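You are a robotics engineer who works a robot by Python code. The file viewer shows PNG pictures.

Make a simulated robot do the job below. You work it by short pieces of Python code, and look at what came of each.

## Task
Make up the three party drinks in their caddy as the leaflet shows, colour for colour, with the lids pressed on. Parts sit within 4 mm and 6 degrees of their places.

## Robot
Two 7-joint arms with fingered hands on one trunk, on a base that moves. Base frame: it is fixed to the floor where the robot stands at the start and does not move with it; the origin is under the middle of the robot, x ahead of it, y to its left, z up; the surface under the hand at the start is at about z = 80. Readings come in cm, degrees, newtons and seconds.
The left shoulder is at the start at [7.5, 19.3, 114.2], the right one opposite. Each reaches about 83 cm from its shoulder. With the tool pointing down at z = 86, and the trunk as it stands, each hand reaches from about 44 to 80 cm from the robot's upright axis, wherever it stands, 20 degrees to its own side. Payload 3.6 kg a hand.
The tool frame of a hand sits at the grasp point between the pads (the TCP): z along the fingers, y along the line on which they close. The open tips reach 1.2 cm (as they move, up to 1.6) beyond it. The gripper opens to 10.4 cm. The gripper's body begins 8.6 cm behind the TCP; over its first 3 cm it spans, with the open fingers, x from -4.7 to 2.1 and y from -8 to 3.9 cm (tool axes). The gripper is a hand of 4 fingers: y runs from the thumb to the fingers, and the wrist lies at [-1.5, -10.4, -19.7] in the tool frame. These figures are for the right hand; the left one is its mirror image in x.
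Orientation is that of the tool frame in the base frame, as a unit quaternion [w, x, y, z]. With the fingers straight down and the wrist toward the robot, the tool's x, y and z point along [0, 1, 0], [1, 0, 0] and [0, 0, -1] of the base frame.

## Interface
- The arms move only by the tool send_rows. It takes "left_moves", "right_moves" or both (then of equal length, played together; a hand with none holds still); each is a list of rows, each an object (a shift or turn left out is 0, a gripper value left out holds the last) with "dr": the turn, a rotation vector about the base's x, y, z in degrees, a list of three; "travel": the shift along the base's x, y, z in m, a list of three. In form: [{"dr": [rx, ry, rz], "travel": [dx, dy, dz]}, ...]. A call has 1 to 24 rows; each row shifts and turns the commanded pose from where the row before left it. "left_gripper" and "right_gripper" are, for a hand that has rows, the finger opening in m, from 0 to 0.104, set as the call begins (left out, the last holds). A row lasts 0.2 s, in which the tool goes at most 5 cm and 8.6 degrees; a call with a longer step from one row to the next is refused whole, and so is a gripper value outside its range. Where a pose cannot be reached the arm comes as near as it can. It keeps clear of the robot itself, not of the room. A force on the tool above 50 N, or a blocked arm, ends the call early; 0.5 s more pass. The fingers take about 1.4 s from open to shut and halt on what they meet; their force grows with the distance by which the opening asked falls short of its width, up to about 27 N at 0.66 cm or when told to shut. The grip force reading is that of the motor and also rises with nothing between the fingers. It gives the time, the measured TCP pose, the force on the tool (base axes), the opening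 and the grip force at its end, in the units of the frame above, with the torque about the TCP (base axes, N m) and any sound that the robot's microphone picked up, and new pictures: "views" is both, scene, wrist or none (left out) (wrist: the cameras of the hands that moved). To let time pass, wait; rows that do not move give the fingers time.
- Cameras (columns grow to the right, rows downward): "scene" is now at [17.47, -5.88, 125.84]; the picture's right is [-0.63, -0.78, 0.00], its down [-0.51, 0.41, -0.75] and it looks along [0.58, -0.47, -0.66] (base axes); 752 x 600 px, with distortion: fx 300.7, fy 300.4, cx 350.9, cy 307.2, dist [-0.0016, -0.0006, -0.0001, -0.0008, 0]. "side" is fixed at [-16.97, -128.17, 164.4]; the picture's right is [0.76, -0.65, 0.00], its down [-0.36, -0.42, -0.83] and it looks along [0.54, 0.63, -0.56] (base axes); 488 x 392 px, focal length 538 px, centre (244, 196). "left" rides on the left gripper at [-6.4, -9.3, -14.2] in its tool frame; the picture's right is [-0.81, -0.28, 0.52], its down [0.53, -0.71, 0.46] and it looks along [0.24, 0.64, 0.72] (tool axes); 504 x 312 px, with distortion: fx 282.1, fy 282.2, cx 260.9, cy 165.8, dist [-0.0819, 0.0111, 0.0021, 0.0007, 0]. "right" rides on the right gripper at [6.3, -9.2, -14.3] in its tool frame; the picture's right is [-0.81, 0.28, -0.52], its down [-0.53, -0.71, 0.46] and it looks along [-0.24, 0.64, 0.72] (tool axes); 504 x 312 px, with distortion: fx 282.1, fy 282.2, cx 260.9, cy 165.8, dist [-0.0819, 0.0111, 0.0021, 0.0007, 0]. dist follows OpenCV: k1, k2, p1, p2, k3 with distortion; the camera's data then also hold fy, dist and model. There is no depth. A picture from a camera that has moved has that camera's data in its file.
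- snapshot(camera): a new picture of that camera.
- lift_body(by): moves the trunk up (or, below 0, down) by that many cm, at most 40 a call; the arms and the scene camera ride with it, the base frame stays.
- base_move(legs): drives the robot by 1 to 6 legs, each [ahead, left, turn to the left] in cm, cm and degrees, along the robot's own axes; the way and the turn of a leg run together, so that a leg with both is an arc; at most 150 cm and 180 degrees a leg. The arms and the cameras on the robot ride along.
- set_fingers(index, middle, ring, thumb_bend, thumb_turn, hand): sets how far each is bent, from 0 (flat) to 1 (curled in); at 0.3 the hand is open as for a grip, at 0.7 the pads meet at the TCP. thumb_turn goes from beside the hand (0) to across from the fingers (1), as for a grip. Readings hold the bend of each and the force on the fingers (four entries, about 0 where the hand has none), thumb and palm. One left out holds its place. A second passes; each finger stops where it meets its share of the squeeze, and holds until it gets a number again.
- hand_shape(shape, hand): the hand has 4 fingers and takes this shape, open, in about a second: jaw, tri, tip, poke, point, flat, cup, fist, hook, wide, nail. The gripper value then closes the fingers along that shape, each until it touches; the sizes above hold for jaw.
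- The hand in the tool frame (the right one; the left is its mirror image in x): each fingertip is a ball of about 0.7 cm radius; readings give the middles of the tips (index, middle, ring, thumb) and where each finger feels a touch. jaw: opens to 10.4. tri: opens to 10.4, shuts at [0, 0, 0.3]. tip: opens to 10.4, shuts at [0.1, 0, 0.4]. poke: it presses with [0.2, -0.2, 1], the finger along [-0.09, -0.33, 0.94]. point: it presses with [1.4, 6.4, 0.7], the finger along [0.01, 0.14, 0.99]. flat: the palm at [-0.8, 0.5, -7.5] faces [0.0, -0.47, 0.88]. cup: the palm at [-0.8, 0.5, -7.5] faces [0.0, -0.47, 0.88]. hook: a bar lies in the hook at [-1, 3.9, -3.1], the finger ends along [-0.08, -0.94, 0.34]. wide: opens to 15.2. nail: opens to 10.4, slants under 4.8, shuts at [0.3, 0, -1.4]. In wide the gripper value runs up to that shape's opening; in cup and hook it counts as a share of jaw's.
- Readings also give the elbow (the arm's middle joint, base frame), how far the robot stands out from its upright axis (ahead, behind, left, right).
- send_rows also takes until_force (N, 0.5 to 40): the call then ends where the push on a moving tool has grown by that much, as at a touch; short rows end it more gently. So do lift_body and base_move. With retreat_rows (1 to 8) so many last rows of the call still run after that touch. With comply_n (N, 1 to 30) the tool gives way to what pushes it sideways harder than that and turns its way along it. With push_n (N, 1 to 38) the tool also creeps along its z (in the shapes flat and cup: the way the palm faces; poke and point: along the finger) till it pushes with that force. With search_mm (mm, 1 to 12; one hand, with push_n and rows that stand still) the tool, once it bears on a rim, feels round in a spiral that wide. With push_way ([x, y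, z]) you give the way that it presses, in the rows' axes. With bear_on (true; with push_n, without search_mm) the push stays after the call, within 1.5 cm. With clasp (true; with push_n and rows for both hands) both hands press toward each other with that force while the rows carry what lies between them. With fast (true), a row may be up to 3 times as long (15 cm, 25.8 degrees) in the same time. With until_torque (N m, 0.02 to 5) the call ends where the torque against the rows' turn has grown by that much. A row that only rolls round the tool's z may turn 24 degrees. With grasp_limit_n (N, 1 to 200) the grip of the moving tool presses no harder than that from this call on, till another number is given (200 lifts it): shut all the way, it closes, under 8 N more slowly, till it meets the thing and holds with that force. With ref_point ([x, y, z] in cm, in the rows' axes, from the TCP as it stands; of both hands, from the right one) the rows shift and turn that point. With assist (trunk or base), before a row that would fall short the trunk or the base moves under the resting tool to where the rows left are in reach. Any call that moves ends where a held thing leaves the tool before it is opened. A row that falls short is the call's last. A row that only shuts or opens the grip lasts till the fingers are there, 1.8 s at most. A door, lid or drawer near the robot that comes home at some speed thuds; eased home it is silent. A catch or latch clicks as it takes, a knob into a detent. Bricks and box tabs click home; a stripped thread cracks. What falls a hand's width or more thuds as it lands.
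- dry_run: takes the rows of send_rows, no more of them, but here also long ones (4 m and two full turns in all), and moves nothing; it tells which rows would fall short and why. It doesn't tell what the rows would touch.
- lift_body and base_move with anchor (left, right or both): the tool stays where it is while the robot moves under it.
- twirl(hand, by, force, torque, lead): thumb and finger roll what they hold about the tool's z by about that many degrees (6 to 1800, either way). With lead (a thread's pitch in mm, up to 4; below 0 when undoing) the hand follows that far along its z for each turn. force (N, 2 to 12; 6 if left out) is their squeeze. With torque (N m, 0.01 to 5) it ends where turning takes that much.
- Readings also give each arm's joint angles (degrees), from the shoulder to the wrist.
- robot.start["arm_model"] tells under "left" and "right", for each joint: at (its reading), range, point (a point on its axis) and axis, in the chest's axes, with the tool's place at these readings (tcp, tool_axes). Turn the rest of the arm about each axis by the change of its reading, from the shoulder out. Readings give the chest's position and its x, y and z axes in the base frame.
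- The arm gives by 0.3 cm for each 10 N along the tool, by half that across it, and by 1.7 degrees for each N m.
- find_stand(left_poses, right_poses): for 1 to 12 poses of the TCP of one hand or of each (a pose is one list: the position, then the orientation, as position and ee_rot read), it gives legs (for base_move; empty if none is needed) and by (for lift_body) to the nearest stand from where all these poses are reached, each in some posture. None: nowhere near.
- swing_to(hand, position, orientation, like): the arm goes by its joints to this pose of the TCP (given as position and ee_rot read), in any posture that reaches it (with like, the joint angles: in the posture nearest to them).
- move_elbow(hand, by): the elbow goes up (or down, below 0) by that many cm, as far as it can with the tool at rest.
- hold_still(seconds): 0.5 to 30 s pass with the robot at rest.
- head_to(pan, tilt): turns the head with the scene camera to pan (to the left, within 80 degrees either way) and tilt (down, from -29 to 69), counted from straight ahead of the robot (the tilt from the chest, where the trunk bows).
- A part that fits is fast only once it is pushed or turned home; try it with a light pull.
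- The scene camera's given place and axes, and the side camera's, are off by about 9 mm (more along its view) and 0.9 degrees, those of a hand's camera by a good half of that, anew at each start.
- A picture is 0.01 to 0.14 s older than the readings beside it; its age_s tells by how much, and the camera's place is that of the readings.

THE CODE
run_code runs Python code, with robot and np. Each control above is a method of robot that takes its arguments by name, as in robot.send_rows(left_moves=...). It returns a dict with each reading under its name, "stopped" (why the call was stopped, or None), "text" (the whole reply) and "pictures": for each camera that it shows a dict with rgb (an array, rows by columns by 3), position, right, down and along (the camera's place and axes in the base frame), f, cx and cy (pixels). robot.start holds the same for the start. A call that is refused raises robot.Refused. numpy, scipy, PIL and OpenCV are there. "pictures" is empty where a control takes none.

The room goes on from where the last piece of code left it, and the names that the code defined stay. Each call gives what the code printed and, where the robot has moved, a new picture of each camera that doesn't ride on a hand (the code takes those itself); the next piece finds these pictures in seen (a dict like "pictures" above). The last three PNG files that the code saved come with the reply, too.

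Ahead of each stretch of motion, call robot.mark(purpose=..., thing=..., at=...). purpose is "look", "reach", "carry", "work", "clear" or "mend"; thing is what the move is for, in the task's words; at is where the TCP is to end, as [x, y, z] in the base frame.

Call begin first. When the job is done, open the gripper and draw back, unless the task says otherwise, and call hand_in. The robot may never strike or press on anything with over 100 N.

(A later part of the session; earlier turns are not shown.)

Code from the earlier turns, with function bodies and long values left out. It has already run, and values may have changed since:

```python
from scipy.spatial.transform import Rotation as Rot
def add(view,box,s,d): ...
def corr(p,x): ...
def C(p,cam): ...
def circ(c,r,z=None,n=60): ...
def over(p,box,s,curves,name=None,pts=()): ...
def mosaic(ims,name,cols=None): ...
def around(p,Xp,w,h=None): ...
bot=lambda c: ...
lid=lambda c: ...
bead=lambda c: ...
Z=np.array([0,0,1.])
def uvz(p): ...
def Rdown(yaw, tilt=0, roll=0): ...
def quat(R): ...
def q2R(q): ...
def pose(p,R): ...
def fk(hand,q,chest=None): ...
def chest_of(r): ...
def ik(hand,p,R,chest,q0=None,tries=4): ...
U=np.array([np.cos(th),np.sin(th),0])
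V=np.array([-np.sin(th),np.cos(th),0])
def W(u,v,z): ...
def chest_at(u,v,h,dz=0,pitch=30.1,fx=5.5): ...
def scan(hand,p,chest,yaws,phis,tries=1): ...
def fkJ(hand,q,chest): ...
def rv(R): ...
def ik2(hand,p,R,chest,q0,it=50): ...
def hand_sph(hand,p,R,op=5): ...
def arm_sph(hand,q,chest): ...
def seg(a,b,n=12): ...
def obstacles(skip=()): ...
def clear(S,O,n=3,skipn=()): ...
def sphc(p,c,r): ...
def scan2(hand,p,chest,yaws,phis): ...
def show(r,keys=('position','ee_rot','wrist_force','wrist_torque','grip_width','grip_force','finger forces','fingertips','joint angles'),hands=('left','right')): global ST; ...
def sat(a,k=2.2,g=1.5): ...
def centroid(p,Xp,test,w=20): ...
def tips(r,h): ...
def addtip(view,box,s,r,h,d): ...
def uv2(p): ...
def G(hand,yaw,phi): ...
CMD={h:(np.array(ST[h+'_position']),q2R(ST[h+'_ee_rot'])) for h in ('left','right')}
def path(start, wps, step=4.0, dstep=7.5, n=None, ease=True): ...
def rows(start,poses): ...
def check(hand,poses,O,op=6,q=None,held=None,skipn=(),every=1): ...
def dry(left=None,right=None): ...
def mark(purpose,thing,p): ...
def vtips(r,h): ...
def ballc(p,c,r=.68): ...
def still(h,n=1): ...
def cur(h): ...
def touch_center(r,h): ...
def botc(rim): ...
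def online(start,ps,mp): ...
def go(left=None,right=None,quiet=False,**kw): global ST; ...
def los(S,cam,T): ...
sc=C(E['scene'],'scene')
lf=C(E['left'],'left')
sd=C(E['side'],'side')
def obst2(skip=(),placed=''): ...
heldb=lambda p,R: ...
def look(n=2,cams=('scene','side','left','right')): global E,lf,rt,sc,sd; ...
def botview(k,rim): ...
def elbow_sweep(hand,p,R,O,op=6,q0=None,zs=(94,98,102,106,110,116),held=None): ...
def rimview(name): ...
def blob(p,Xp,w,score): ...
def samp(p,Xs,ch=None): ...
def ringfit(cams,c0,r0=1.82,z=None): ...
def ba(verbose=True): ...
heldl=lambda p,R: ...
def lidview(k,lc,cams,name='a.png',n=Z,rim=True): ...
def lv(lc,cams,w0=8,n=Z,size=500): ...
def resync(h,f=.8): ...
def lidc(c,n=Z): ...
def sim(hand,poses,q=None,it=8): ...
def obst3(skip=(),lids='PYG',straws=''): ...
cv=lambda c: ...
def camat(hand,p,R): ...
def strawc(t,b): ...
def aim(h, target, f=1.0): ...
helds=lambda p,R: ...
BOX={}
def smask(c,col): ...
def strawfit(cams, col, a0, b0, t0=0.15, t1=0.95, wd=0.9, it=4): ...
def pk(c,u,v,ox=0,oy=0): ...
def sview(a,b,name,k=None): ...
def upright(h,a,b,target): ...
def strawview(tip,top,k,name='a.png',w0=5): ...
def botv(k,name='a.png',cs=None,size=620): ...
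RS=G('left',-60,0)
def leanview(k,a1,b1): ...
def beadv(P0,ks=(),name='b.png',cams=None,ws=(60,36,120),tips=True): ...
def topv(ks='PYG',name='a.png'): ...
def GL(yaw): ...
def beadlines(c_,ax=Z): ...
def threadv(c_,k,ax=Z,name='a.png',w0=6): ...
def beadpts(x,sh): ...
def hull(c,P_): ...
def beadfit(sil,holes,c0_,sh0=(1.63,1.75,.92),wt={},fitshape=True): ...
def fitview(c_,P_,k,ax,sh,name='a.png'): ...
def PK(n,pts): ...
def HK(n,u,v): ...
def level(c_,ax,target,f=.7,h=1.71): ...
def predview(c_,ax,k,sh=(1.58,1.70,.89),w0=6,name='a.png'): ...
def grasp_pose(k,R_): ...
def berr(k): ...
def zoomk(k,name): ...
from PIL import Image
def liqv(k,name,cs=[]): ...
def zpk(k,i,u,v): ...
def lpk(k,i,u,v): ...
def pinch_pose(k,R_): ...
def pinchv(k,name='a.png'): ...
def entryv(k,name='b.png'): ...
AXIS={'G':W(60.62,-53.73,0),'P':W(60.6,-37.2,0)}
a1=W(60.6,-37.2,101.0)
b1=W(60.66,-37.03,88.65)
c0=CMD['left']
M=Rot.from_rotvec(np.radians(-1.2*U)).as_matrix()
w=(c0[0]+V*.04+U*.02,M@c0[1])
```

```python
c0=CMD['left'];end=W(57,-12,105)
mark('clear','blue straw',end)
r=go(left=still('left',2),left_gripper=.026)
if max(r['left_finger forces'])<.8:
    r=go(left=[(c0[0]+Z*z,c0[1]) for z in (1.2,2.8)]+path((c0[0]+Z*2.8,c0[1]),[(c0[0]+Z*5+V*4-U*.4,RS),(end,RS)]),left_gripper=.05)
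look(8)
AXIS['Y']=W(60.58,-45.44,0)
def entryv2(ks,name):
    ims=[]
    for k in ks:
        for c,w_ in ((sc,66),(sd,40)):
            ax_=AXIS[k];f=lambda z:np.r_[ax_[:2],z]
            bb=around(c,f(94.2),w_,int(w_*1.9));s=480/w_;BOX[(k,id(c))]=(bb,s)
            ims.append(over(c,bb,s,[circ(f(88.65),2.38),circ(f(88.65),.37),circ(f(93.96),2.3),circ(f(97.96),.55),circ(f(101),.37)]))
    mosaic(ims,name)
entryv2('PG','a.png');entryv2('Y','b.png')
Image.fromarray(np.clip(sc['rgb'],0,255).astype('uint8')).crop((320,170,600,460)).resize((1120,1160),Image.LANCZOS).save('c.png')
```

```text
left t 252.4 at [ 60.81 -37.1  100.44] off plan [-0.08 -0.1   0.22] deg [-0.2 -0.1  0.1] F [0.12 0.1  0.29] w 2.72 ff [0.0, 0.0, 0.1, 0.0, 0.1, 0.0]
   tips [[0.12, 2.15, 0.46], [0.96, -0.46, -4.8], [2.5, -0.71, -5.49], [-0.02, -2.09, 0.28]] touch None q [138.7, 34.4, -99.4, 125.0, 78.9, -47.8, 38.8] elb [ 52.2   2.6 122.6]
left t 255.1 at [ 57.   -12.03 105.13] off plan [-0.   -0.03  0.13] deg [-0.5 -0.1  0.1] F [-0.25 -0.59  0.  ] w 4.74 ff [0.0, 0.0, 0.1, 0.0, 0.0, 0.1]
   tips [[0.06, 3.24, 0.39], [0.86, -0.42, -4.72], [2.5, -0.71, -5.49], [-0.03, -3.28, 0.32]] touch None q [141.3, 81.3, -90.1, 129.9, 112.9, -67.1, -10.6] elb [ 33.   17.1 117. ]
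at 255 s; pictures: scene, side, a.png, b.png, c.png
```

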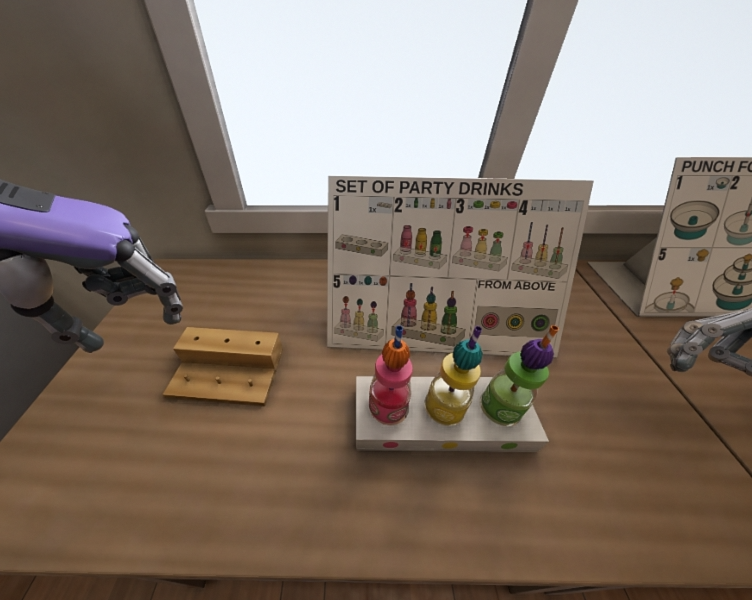

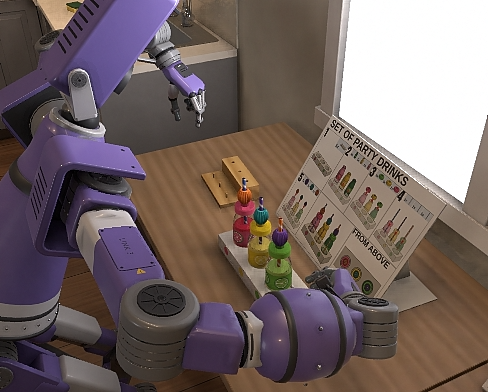

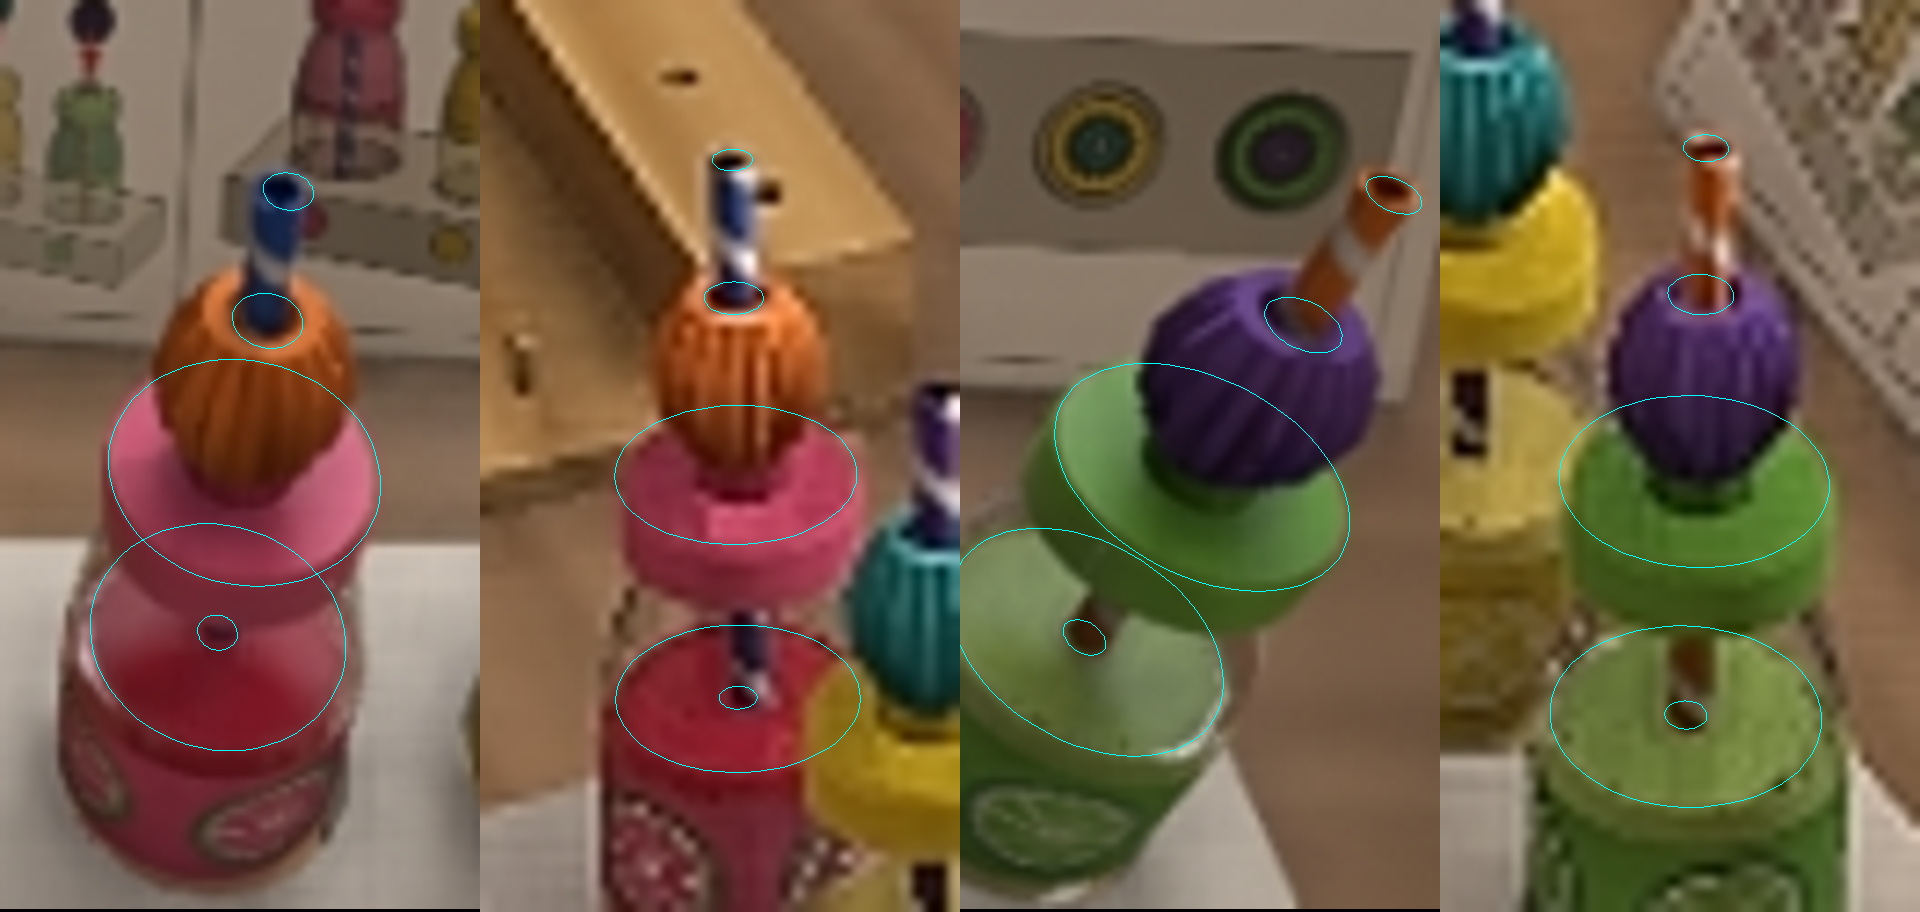

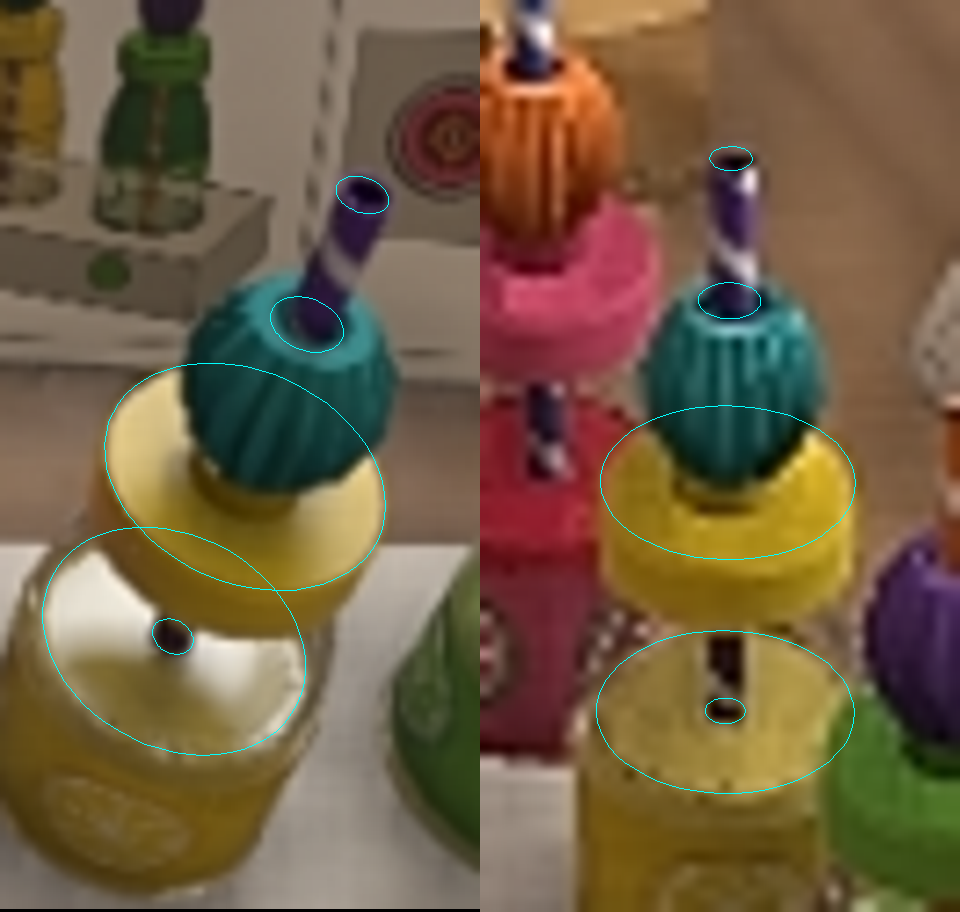

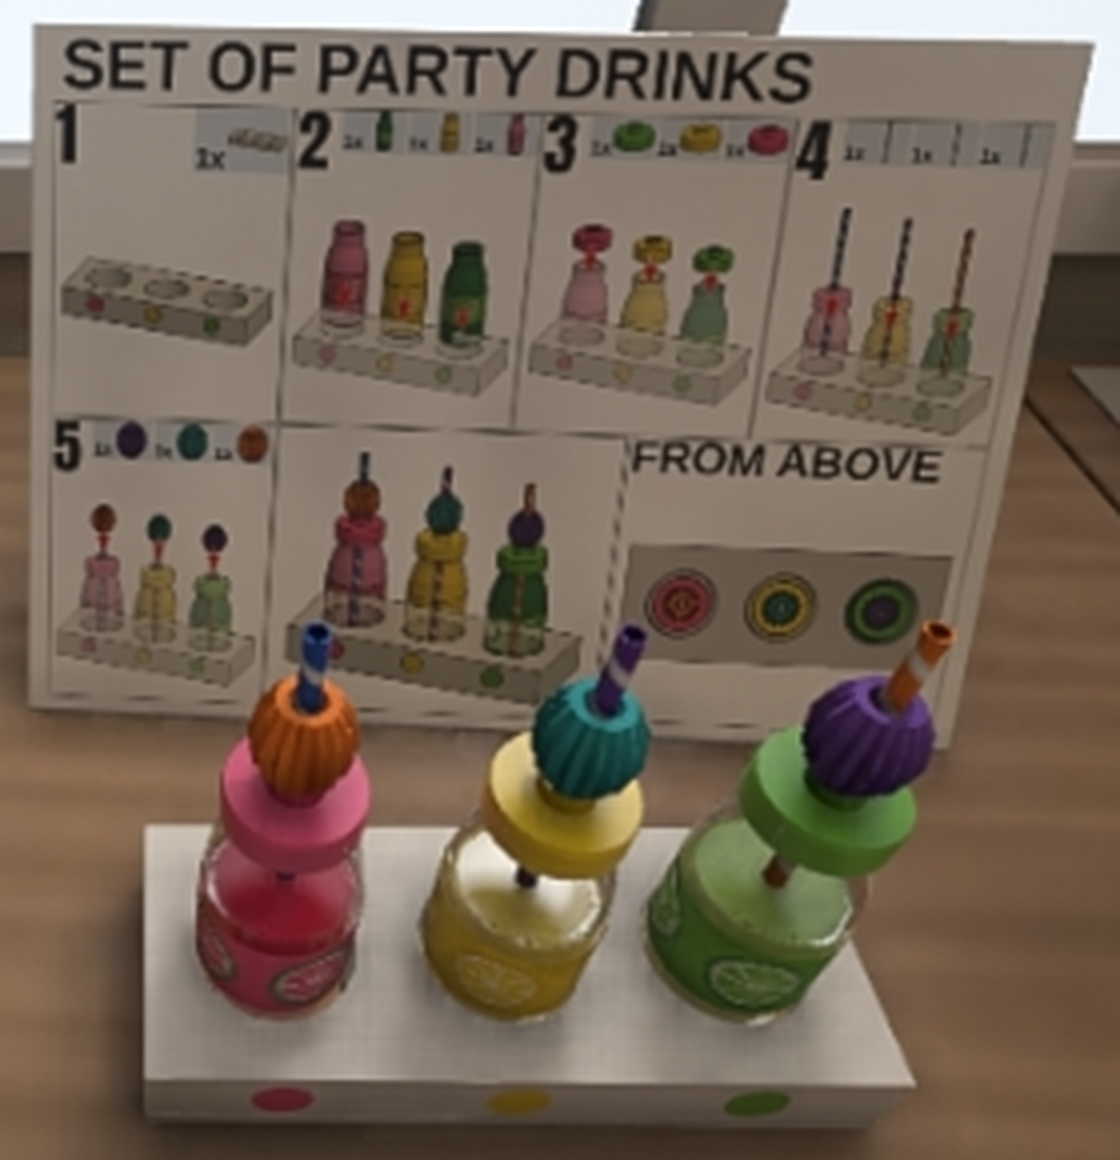

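```python
ims=[];k='P';ax_=AXIS[k];f=lambda z:np.r_[ax_[:2],z]
for c,w_ in ((sc,50),(sd,32),(lf,62)):
    bb=around(c,f(93.4),w_,int(w_*2.2));s=600/w_;BOX[id(c)]=(bb,s)
    ims.append(over(c,bb,s,[circ(f(88.65),2.38),circ(f(88.65),.37),circ(f(93.96),2.3),circ(f(97.96),.55),circ(f(101),.37)]))
mosaic(ims,'a.png')
ims=[]
for c,w_ in ((sc,50),(sd,32),(lf,62)):
    bb,s=BOX[id(c)];ims.append(over(c,bb,s,[]))
mosaic(ims,'b.png')
```

```text
at 255 s; pictures: a.png, b.png
```

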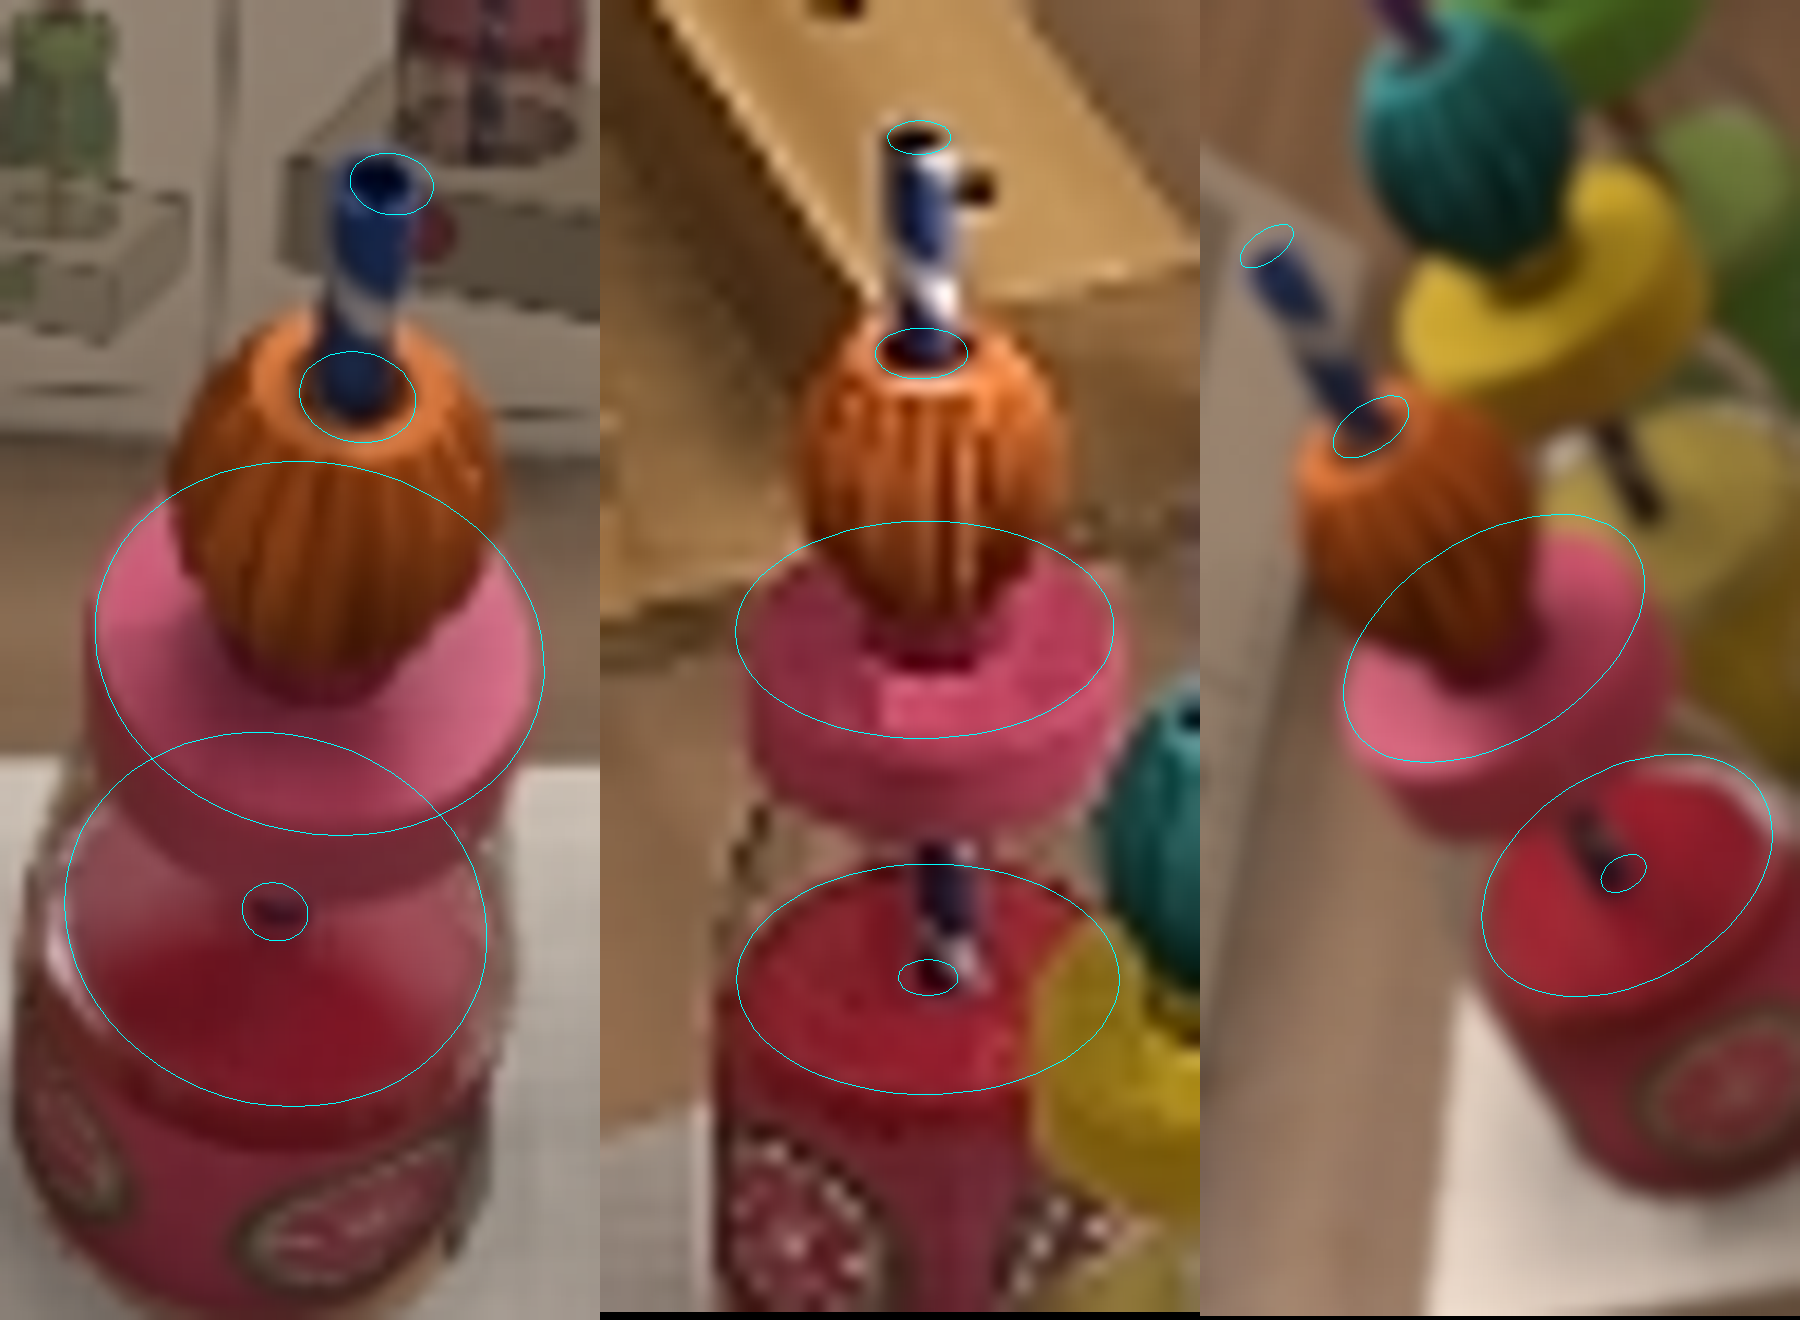

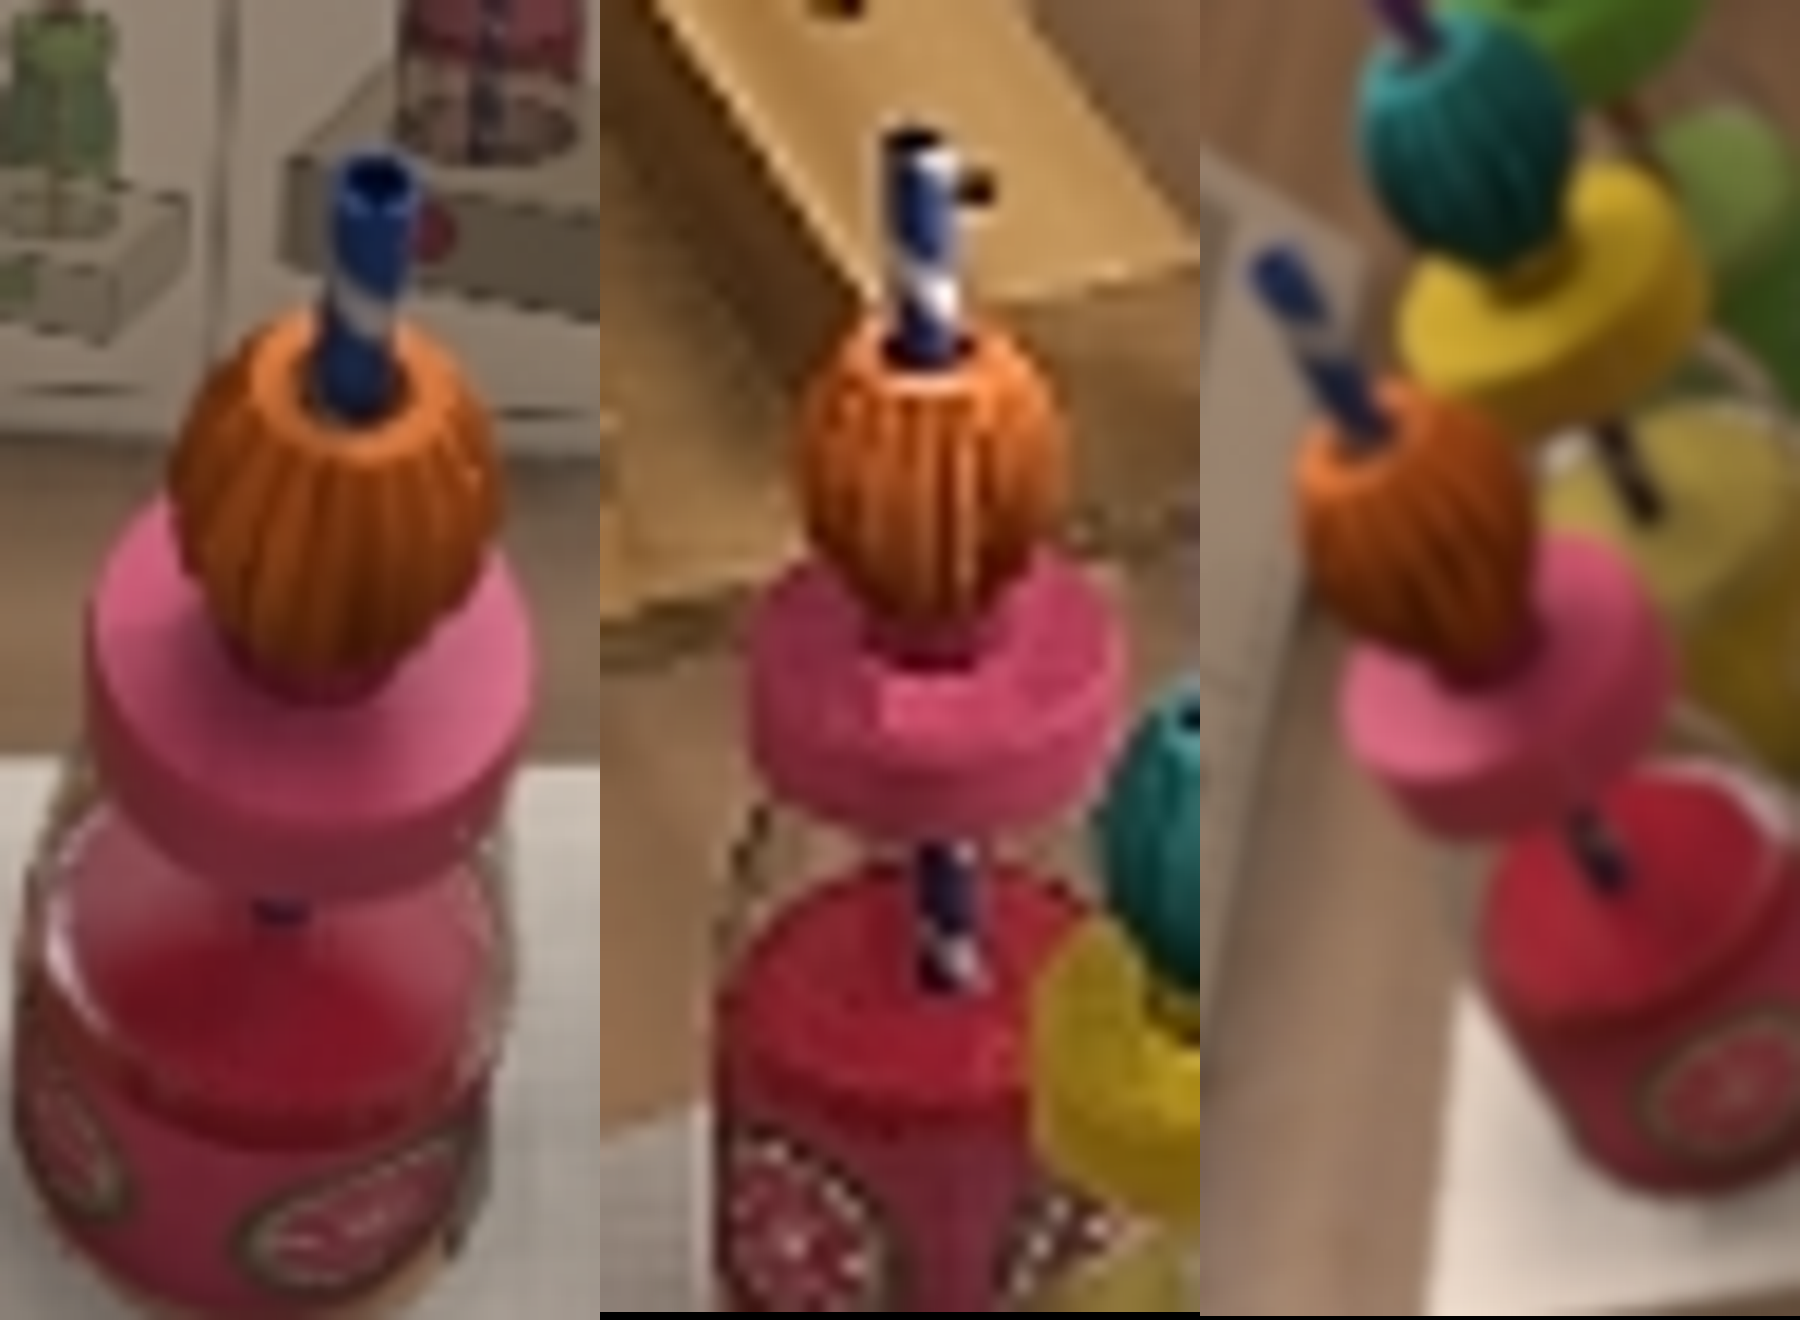

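Request:
hand_in()

```text
Handed in.
```

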